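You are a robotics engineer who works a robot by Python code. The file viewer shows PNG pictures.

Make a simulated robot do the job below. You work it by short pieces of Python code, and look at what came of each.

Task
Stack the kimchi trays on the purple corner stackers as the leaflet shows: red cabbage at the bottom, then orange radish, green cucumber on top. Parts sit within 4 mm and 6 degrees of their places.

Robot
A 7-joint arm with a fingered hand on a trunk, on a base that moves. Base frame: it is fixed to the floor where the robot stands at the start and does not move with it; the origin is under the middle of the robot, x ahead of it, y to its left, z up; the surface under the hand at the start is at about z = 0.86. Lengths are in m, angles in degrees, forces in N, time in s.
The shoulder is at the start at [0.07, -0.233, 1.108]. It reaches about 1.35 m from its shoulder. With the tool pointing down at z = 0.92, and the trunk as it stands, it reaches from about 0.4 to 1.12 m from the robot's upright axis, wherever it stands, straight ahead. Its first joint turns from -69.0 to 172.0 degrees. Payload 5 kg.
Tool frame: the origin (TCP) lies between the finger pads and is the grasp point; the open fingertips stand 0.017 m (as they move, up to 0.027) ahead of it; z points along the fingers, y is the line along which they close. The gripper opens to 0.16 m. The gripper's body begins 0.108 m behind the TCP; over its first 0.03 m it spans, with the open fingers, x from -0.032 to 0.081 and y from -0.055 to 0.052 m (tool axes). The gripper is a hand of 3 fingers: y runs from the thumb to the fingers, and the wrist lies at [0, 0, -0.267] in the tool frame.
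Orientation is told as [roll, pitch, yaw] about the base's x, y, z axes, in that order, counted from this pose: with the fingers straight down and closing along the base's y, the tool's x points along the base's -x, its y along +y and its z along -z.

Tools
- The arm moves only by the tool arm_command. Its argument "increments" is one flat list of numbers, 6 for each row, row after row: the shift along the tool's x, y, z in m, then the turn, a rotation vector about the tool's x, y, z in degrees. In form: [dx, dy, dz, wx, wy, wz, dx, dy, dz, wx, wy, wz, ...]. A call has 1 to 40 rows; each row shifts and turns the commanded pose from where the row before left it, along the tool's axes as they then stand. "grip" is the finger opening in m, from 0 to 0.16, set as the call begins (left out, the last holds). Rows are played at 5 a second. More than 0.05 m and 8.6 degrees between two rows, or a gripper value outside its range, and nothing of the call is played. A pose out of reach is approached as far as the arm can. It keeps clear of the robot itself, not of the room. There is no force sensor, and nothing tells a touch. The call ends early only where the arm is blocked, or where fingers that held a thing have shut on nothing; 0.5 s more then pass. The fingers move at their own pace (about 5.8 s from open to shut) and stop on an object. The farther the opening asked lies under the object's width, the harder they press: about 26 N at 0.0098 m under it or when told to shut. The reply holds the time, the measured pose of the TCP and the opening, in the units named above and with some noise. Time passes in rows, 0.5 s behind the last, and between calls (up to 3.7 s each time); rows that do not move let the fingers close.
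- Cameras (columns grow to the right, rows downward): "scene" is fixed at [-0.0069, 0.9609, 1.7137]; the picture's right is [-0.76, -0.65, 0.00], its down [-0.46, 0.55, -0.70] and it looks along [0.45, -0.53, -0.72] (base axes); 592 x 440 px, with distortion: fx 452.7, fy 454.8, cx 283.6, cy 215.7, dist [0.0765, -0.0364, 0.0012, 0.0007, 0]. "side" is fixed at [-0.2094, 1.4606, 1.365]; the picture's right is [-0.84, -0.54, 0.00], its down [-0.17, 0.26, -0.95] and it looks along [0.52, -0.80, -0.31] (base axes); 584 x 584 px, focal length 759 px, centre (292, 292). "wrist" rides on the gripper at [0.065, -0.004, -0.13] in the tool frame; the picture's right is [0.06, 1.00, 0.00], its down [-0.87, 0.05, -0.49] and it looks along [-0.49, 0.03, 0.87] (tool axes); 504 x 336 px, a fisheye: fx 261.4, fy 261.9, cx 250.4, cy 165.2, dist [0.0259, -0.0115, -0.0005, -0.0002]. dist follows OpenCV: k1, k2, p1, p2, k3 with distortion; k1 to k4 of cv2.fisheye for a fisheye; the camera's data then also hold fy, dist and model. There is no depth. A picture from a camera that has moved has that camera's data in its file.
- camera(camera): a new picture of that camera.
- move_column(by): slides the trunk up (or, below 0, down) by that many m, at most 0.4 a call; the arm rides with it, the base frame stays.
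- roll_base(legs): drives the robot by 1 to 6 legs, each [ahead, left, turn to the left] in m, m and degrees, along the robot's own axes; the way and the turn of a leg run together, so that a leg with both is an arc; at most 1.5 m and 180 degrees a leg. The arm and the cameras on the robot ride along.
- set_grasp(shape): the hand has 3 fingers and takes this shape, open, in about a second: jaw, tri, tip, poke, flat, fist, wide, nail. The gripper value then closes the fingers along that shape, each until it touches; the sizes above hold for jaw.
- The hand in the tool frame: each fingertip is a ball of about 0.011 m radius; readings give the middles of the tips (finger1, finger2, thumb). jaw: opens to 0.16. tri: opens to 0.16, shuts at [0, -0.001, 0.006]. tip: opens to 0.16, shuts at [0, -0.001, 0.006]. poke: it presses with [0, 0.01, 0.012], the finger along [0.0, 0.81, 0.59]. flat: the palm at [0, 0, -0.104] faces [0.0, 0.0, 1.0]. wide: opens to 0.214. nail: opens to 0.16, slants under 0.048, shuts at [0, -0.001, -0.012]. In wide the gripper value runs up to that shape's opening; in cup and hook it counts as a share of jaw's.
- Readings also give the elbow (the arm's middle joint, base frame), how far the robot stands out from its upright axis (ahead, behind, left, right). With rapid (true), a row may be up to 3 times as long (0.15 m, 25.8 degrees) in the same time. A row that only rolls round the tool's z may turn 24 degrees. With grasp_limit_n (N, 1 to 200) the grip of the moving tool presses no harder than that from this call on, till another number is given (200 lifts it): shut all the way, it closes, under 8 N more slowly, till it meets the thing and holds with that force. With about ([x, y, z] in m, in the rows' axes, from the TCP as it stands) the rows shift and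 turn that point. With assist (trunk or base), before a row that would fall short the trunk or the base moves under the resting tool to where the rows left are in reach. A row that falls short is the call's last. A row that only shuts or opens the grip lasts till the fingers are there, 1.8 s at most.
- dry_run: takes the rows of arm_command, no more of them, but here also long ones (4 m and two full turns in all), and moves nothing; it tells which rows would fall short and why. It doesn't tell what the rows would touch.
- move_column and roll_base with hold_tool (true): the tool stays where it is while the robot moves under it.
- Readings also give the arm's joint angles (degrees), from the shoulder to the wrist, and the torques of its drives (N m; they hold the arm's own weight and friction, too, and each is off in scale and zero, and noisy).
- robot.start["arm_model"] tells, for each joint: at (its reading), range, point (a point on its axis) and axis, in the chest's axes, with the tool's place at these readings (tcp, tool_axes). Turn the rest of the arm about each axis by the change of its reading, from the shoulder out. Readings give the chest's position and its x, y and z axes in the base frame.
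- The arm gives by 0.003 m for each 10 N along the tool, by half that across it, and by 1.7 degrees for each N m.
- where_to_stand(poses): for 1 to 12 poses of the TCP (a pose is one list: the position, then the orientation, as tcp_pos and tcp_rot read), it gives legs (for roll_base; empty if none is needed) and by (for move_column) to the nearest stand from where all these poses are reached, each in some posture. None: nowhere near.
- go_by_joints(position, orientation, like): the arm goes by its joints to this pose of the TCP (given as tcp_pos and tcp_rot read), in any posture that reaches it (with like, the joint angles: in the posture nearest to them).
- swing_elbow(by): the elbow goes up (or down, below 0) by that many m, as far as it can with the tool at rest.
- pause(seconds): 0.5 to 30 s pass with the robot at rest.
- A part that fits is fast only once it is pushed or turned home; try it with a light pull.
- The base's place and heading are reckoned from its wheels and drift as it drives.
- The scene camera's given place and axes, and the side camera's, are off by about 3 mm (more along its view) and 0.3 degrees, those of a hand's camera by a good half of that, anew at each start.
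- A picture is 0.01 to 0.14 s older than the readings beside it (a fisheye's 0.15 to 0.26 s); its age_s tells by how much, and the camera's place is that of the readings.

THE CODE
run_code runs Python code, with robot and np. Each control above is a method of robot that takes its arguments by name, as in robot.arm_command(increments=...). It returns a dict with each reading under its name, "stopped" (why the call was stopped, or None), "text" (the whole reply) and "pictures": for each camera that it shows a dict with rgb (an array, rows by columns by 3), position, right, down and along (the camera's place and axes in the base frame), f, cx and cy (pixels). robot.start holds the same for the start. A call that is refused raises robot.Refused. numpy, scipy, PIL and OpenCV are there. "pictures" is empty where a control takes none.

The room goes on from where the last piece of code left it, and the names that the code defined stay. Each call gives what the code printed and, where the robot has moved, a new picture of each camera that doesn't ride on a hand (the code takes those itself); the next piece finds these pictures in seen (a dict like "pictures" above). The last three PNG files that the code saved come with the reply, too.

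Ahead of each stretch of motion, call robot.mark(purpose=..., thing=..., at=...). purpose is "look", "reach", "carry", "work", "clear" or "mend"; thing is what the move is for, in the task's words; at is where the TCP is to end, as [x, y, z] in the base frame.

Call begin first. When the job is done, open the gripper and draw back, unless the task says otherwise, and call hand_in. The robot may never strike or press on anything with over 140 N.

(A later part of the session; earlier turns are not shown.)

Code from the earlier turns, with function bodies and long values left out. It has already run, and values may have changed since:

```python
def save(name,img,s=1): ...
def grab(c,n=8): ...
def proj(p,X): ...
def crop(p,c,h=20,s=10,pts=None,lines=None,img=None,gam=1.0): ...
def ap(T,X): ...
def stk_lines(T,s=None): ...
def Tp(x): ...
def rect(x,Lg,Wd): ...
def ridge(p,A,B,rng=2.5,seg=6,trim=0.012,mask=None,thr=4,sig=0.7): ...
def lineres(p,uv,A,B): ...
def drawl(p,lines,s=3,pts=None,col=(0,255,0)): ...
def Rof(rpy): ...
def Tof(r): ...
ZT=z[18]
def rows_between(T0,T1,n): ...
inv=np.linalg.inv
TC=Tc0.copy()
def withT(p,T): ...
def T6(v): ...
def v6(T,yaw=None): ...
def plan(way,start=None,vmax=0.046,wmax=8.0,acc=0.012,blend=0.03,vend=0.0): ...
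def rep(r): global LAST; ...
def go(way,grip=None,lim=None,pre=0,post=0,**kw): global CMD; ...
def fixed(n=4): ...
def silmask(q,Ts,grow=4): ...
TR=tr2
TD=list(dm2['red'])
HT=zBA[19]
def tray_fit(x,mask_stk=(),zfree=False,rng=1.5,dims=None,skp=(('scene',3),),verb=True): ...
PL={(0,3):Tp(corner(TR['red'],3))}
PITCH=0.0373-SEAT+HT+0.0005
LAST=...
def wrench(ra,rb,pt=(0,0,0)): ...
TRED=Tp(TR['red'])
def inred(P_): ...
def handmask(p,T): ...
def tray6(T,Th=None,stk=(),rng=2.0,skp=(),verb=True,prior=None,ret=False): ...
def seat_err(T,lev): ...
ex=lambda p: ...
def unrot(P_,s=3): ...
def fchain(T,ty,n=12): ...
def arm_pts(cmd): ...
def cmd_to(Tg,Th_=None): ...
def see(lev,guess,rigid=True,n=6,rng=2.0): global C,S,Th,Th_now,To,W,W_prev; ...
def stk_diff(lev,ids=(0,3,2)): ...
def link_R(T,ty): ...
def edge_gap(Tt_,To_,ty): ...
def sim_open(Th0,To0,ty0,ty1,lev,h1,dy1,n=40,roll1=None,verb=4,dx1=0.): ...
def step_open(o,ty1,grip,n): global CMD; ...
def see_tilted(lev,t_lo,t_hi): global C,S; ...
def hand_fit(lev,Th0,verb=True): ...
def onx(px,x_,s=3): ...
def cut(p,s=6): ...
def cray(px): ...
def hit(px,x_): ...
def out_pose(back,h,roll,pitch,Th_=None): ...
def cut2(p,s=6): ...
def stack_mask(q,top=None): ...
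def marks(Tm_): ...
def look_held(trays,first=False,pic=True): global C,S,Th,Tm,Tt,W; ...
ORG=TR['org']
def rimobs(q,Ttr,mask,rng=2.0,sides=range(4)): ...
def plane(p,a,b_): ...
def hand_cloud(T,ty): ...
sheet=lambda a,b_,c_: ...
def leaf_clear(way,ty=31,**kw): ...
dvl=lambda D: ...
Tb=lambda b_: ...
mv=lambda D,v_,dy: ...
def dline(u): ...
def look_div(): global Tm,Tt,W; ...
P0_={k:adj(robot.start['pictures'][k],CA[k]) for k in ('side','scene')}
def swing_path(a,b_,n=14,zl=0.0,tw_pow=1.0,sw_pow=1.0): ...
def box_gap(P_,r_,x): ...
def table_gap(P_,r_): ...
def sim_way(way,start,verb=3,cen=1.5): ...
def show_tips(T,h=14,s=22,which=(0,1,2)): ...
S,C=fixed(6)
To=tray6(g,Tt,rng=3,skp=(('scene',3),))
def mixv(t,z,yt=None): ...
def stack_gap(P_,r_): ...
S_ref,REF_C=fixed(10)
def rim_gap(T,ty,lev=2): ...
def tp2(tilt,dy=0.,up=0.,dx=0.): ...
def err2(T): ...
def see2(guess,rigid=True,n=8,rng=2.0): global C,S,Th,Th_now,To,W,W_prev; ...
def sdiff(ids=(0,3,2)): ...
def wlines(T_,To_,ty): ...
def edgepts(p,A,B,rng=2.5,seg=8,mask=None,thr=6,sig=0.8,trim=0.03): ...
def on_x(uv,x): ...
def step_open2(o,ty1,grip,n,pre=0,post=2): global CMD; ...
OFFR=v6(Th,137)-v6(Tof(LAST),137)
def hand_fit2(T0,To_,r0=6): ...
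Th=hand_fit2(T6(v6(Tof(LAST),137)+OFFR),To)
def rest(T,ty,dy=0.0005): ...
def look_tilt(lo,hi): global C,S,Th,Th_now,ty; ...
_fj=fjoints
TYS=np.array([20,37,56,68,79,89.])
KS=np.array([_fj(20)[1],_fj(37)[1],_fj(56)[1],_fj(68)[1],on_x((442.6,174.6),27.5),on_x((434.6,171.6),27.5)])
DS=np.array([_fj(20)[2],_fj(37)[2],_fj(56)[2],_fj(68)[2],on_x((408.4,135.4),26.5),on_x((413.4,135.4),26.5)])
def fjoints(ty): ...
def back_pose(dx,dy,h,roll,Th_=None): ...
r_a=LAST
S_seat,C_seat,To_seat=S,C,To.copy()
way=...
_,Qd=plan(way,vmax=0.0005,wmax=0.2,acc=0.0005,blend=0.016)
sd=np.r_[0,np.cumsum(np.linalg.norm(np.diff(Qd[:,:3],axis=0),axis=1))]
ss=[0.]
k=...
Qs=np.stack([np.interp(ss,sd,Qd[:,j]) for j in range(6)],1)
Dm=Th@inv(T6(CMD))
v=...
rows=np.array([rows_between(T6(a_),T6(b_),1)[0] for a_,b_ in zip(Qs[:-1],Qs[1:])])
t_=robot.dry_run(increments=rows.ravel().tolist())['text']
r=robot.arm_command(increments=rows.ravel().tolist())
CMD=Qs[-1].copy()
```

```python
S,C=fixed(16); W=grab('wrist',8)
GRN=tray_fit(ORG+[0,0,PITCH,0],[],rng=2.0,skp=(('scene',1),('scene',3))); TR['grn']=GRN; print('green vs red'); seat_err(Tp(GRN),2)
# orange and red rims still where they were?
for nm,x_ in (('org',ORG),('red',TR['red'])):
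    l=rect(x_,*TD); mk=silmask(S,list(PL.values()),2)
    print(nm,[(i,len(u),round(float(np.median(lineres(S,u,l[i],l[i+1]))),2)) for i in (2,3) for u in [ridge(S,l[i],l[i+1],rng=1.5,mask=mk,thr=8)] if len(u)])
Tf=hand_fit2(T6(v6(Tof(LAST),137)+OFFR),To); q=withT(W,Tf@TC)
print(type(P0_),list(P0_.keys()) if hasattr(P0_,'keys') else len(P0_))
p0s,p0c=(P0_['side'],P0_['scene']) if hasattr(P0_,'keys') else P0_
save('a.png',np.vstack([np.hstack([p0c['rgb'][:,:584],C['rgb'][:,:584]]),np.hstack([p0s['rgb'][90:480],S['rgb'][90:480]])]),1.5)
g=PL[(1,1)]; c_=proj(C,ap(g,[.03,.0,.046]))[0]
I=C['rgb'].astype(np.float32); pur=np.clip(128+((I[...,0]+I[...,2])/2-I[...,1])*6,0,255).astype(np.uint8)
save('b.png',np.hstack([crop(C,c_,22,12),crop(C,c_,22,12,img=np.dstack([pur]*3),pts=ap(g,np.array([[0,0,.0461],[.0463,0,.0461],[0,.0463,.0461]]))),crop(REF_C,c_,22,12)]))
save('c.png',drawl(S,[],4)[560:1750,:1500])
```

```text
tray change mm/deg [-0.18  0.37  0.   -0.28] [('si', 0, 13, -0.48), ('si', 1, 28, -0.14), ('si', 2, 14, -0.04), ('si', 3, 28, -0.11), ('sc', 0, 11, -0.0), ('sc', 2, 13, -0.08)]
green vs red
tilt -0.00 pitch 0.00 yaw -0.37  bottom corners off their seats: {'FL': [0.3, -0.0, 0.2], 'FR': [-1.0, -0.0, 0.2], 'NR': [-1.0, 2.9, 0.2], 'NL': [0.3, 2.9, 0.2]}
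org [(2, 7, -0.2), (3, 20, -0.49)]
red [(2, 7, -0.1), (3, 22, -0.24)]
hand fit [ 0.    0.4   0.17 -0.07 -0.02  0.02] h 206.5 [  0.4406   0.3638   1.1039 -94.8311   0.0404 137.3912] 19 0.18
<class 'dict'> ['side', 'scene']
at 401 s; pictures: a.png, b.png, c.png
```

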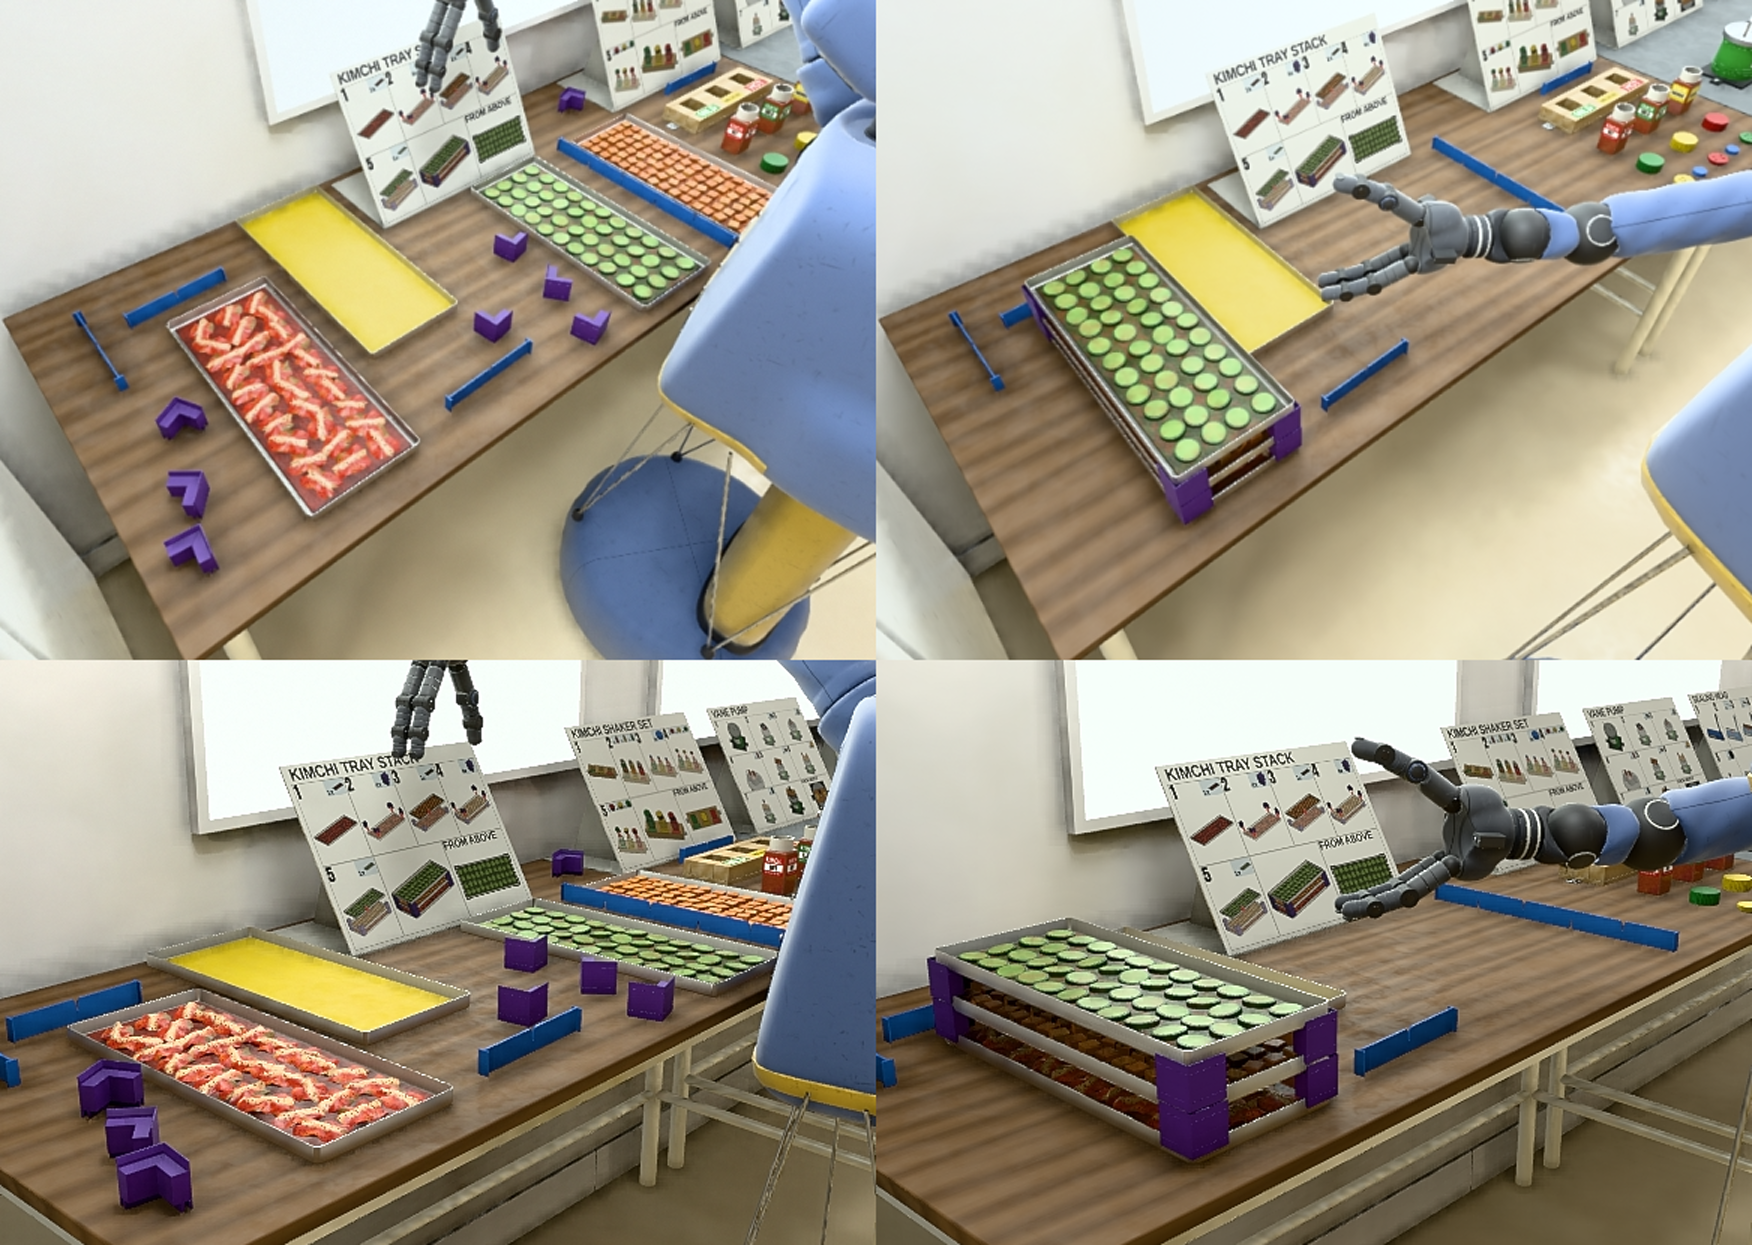

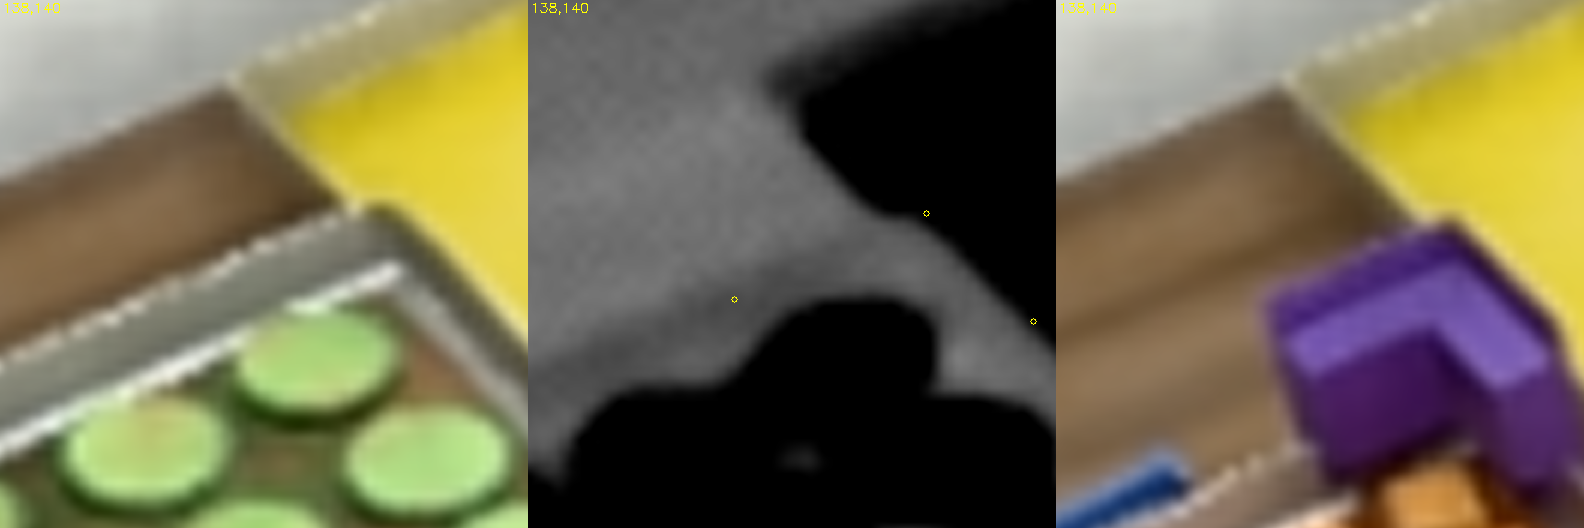

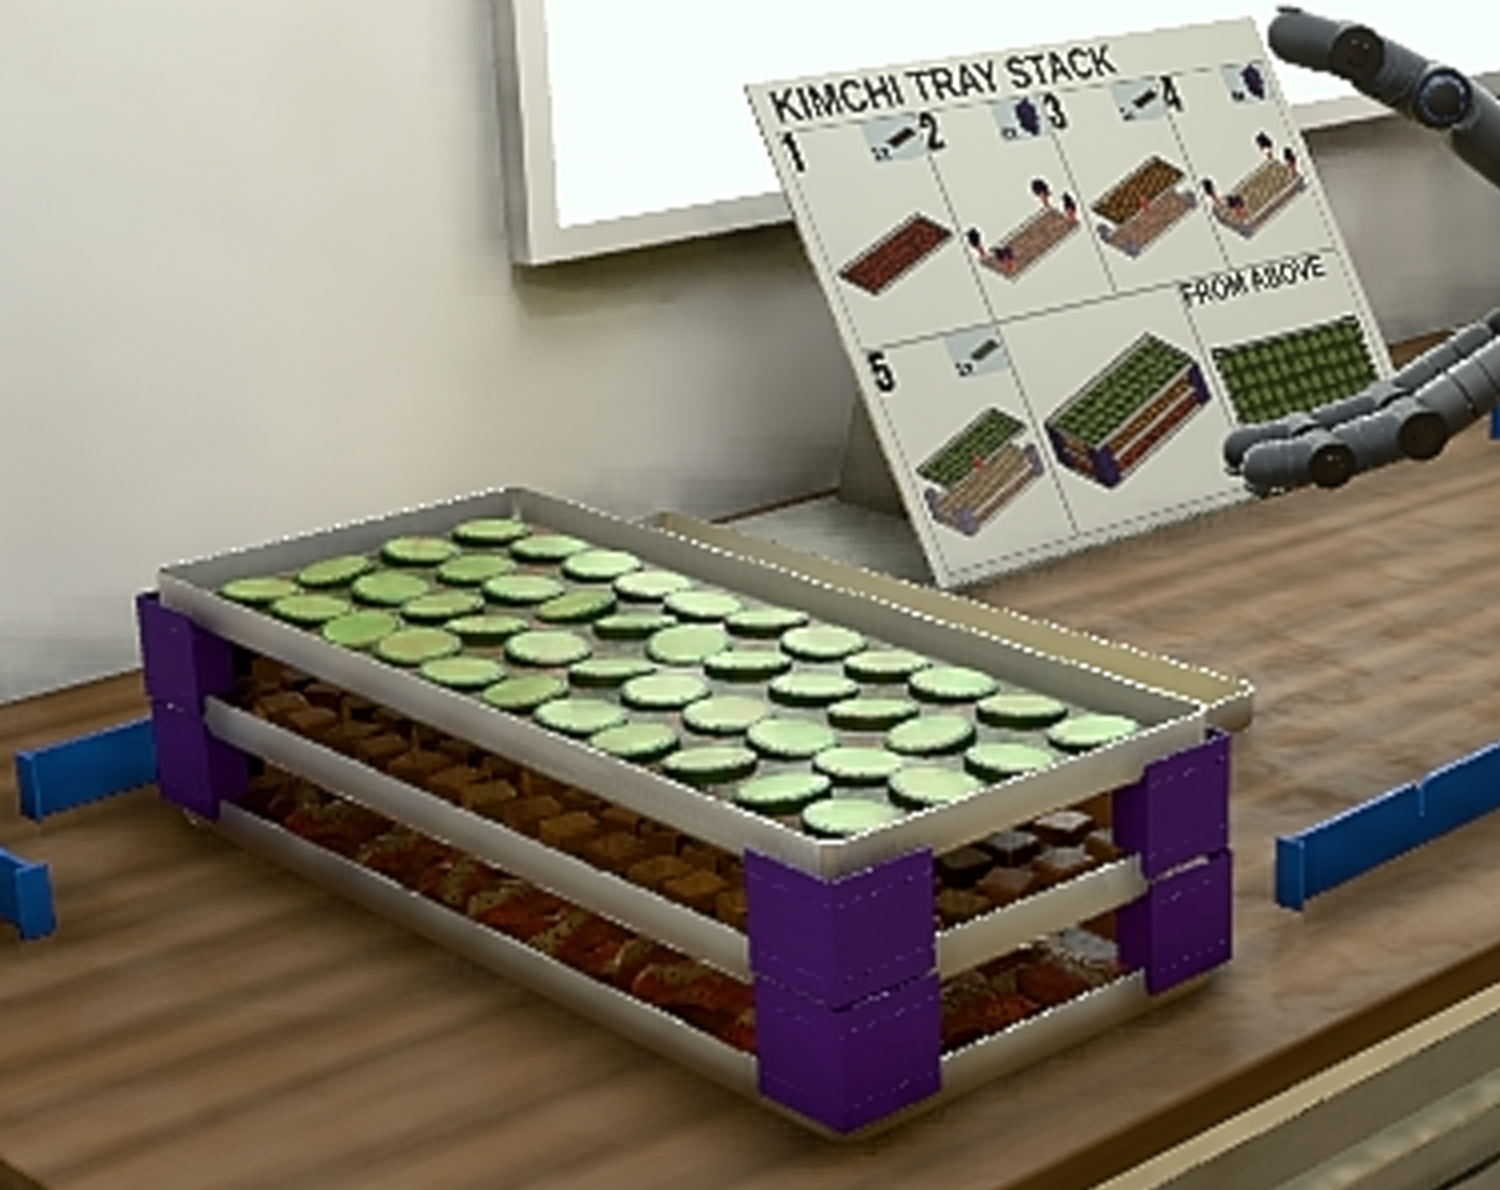

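```python
for nm,x_ in (('org',ORG),('red',TR['red'])):
    l=rect(x_,*TD); mk=silmask(S,list(PL.values()),2)
    for p in (S_ref,S): print(nm,[(i,len(u),round(float(np.mean(lineres(p,u,l[i],l[i+1]))),2)) for i in (2,3) for u in [ridge(p,l[i],l[i+1],rng=1.5,mask=mk,thr=8)] if len(u)],
        [(i,len(u),round(float(np.median(lineres(p,u,l[i]-[0,0,HT],l[i+1]-[0,0,HT]))),2)) for i in (2,3) for u in [edgepts(p,l[i]-[0,0,HT],l[i+1]-[0,0,HT],rng=2,mask=mk,thr=5)] if len(u)])
print(np.round(proj(q,ap(PL[(1,1)],np.array([[0,0,.0461],[.0463,0,.0461],[0,.0463,.0461]])))))
ls=[rect(GRN,*TD),rect(ORG,*TD)[1:3],rect(TR['red'],*TD)[1:3]]+stk_lines(PL[(1,1)])+stk_lines(PL[(0,1)])
save('a.png',np.ascontiguousarray(np.rot90(drawl(q,ls,5),-1))[1500:2400])
def at(p): return crop(p,(110,345),75,6,gam=0.7)[150:800]
save('b.png',np.hstack([at(S_ref),at(S)]))
```

```text
org [(2, 7, -0.04), (3, 20, -0.26)] [(2, 5, 0.69), (3, 15, 0.29)]
org [(2, 7, -0.2), (3, 20, -0.51)] [(2, 5, 0.79), (3, 15, 0.19)]
red [(2, 7, -0.04), (3, 22, -0.32)] [(2, 8, 1.28), (3, 16, 1.33)]
red [(2, 7, -0.1), (3, 22, -0.31)] [(2, 8, 1.52), (3, 16, 1.23)]
[[366. -50.]
 [358. -33.]
 [369. -32.]]
at 401 s; pictures: a.png, b.png
```

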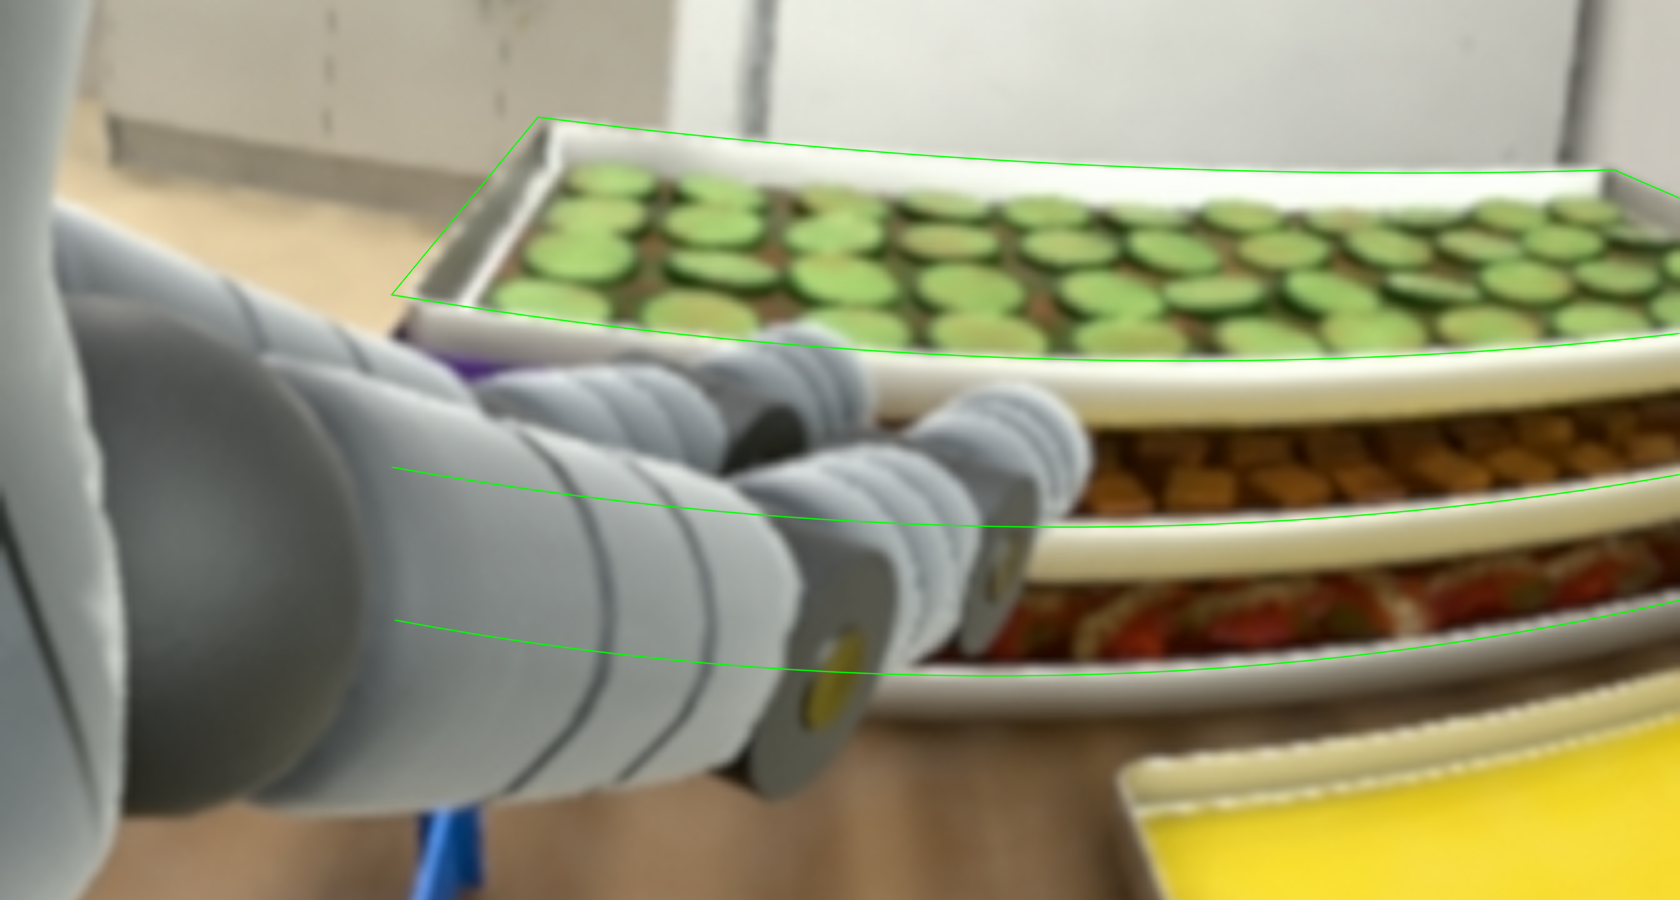

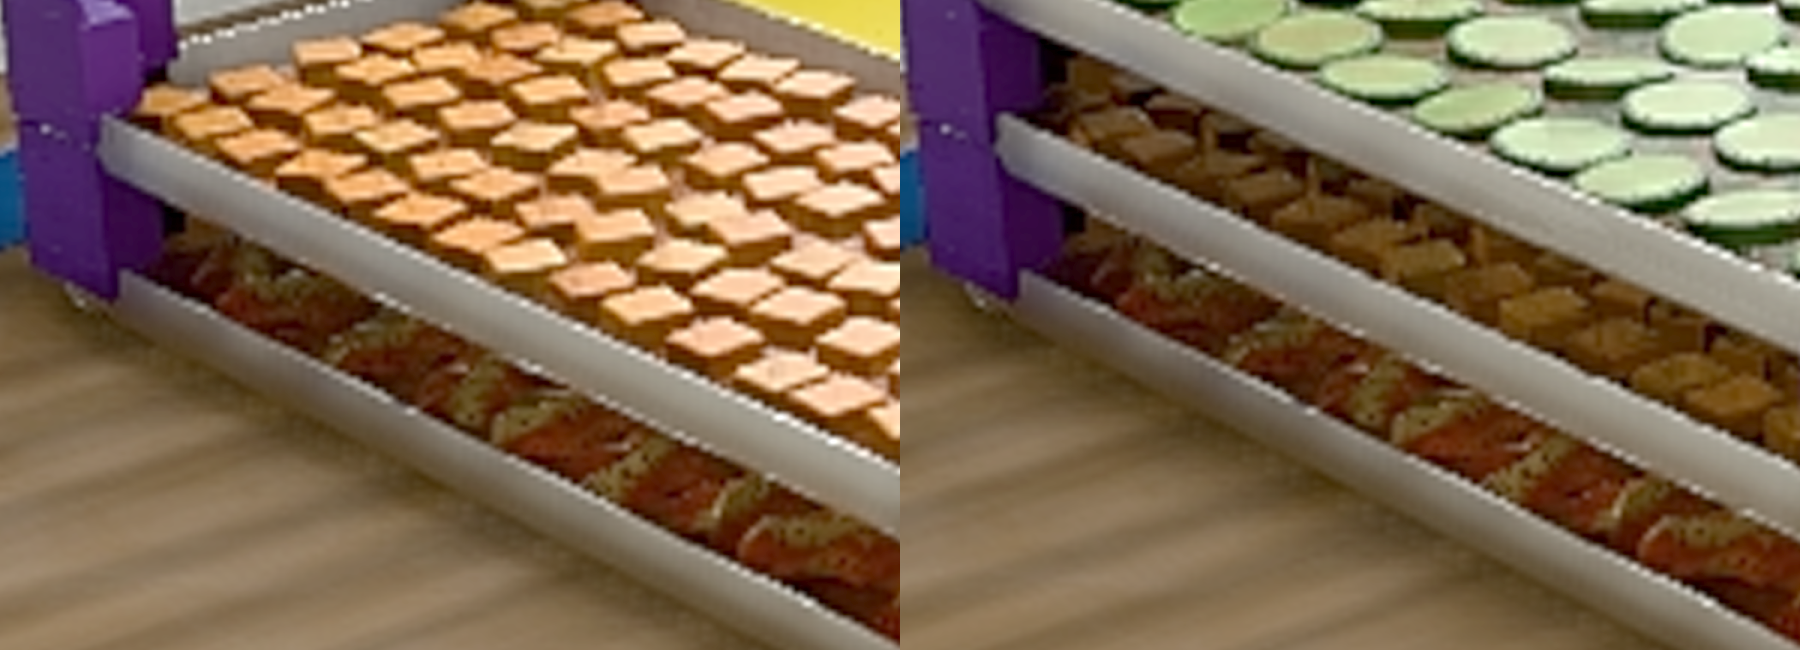

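Request:
hand_in()

```text
Handed in.
```

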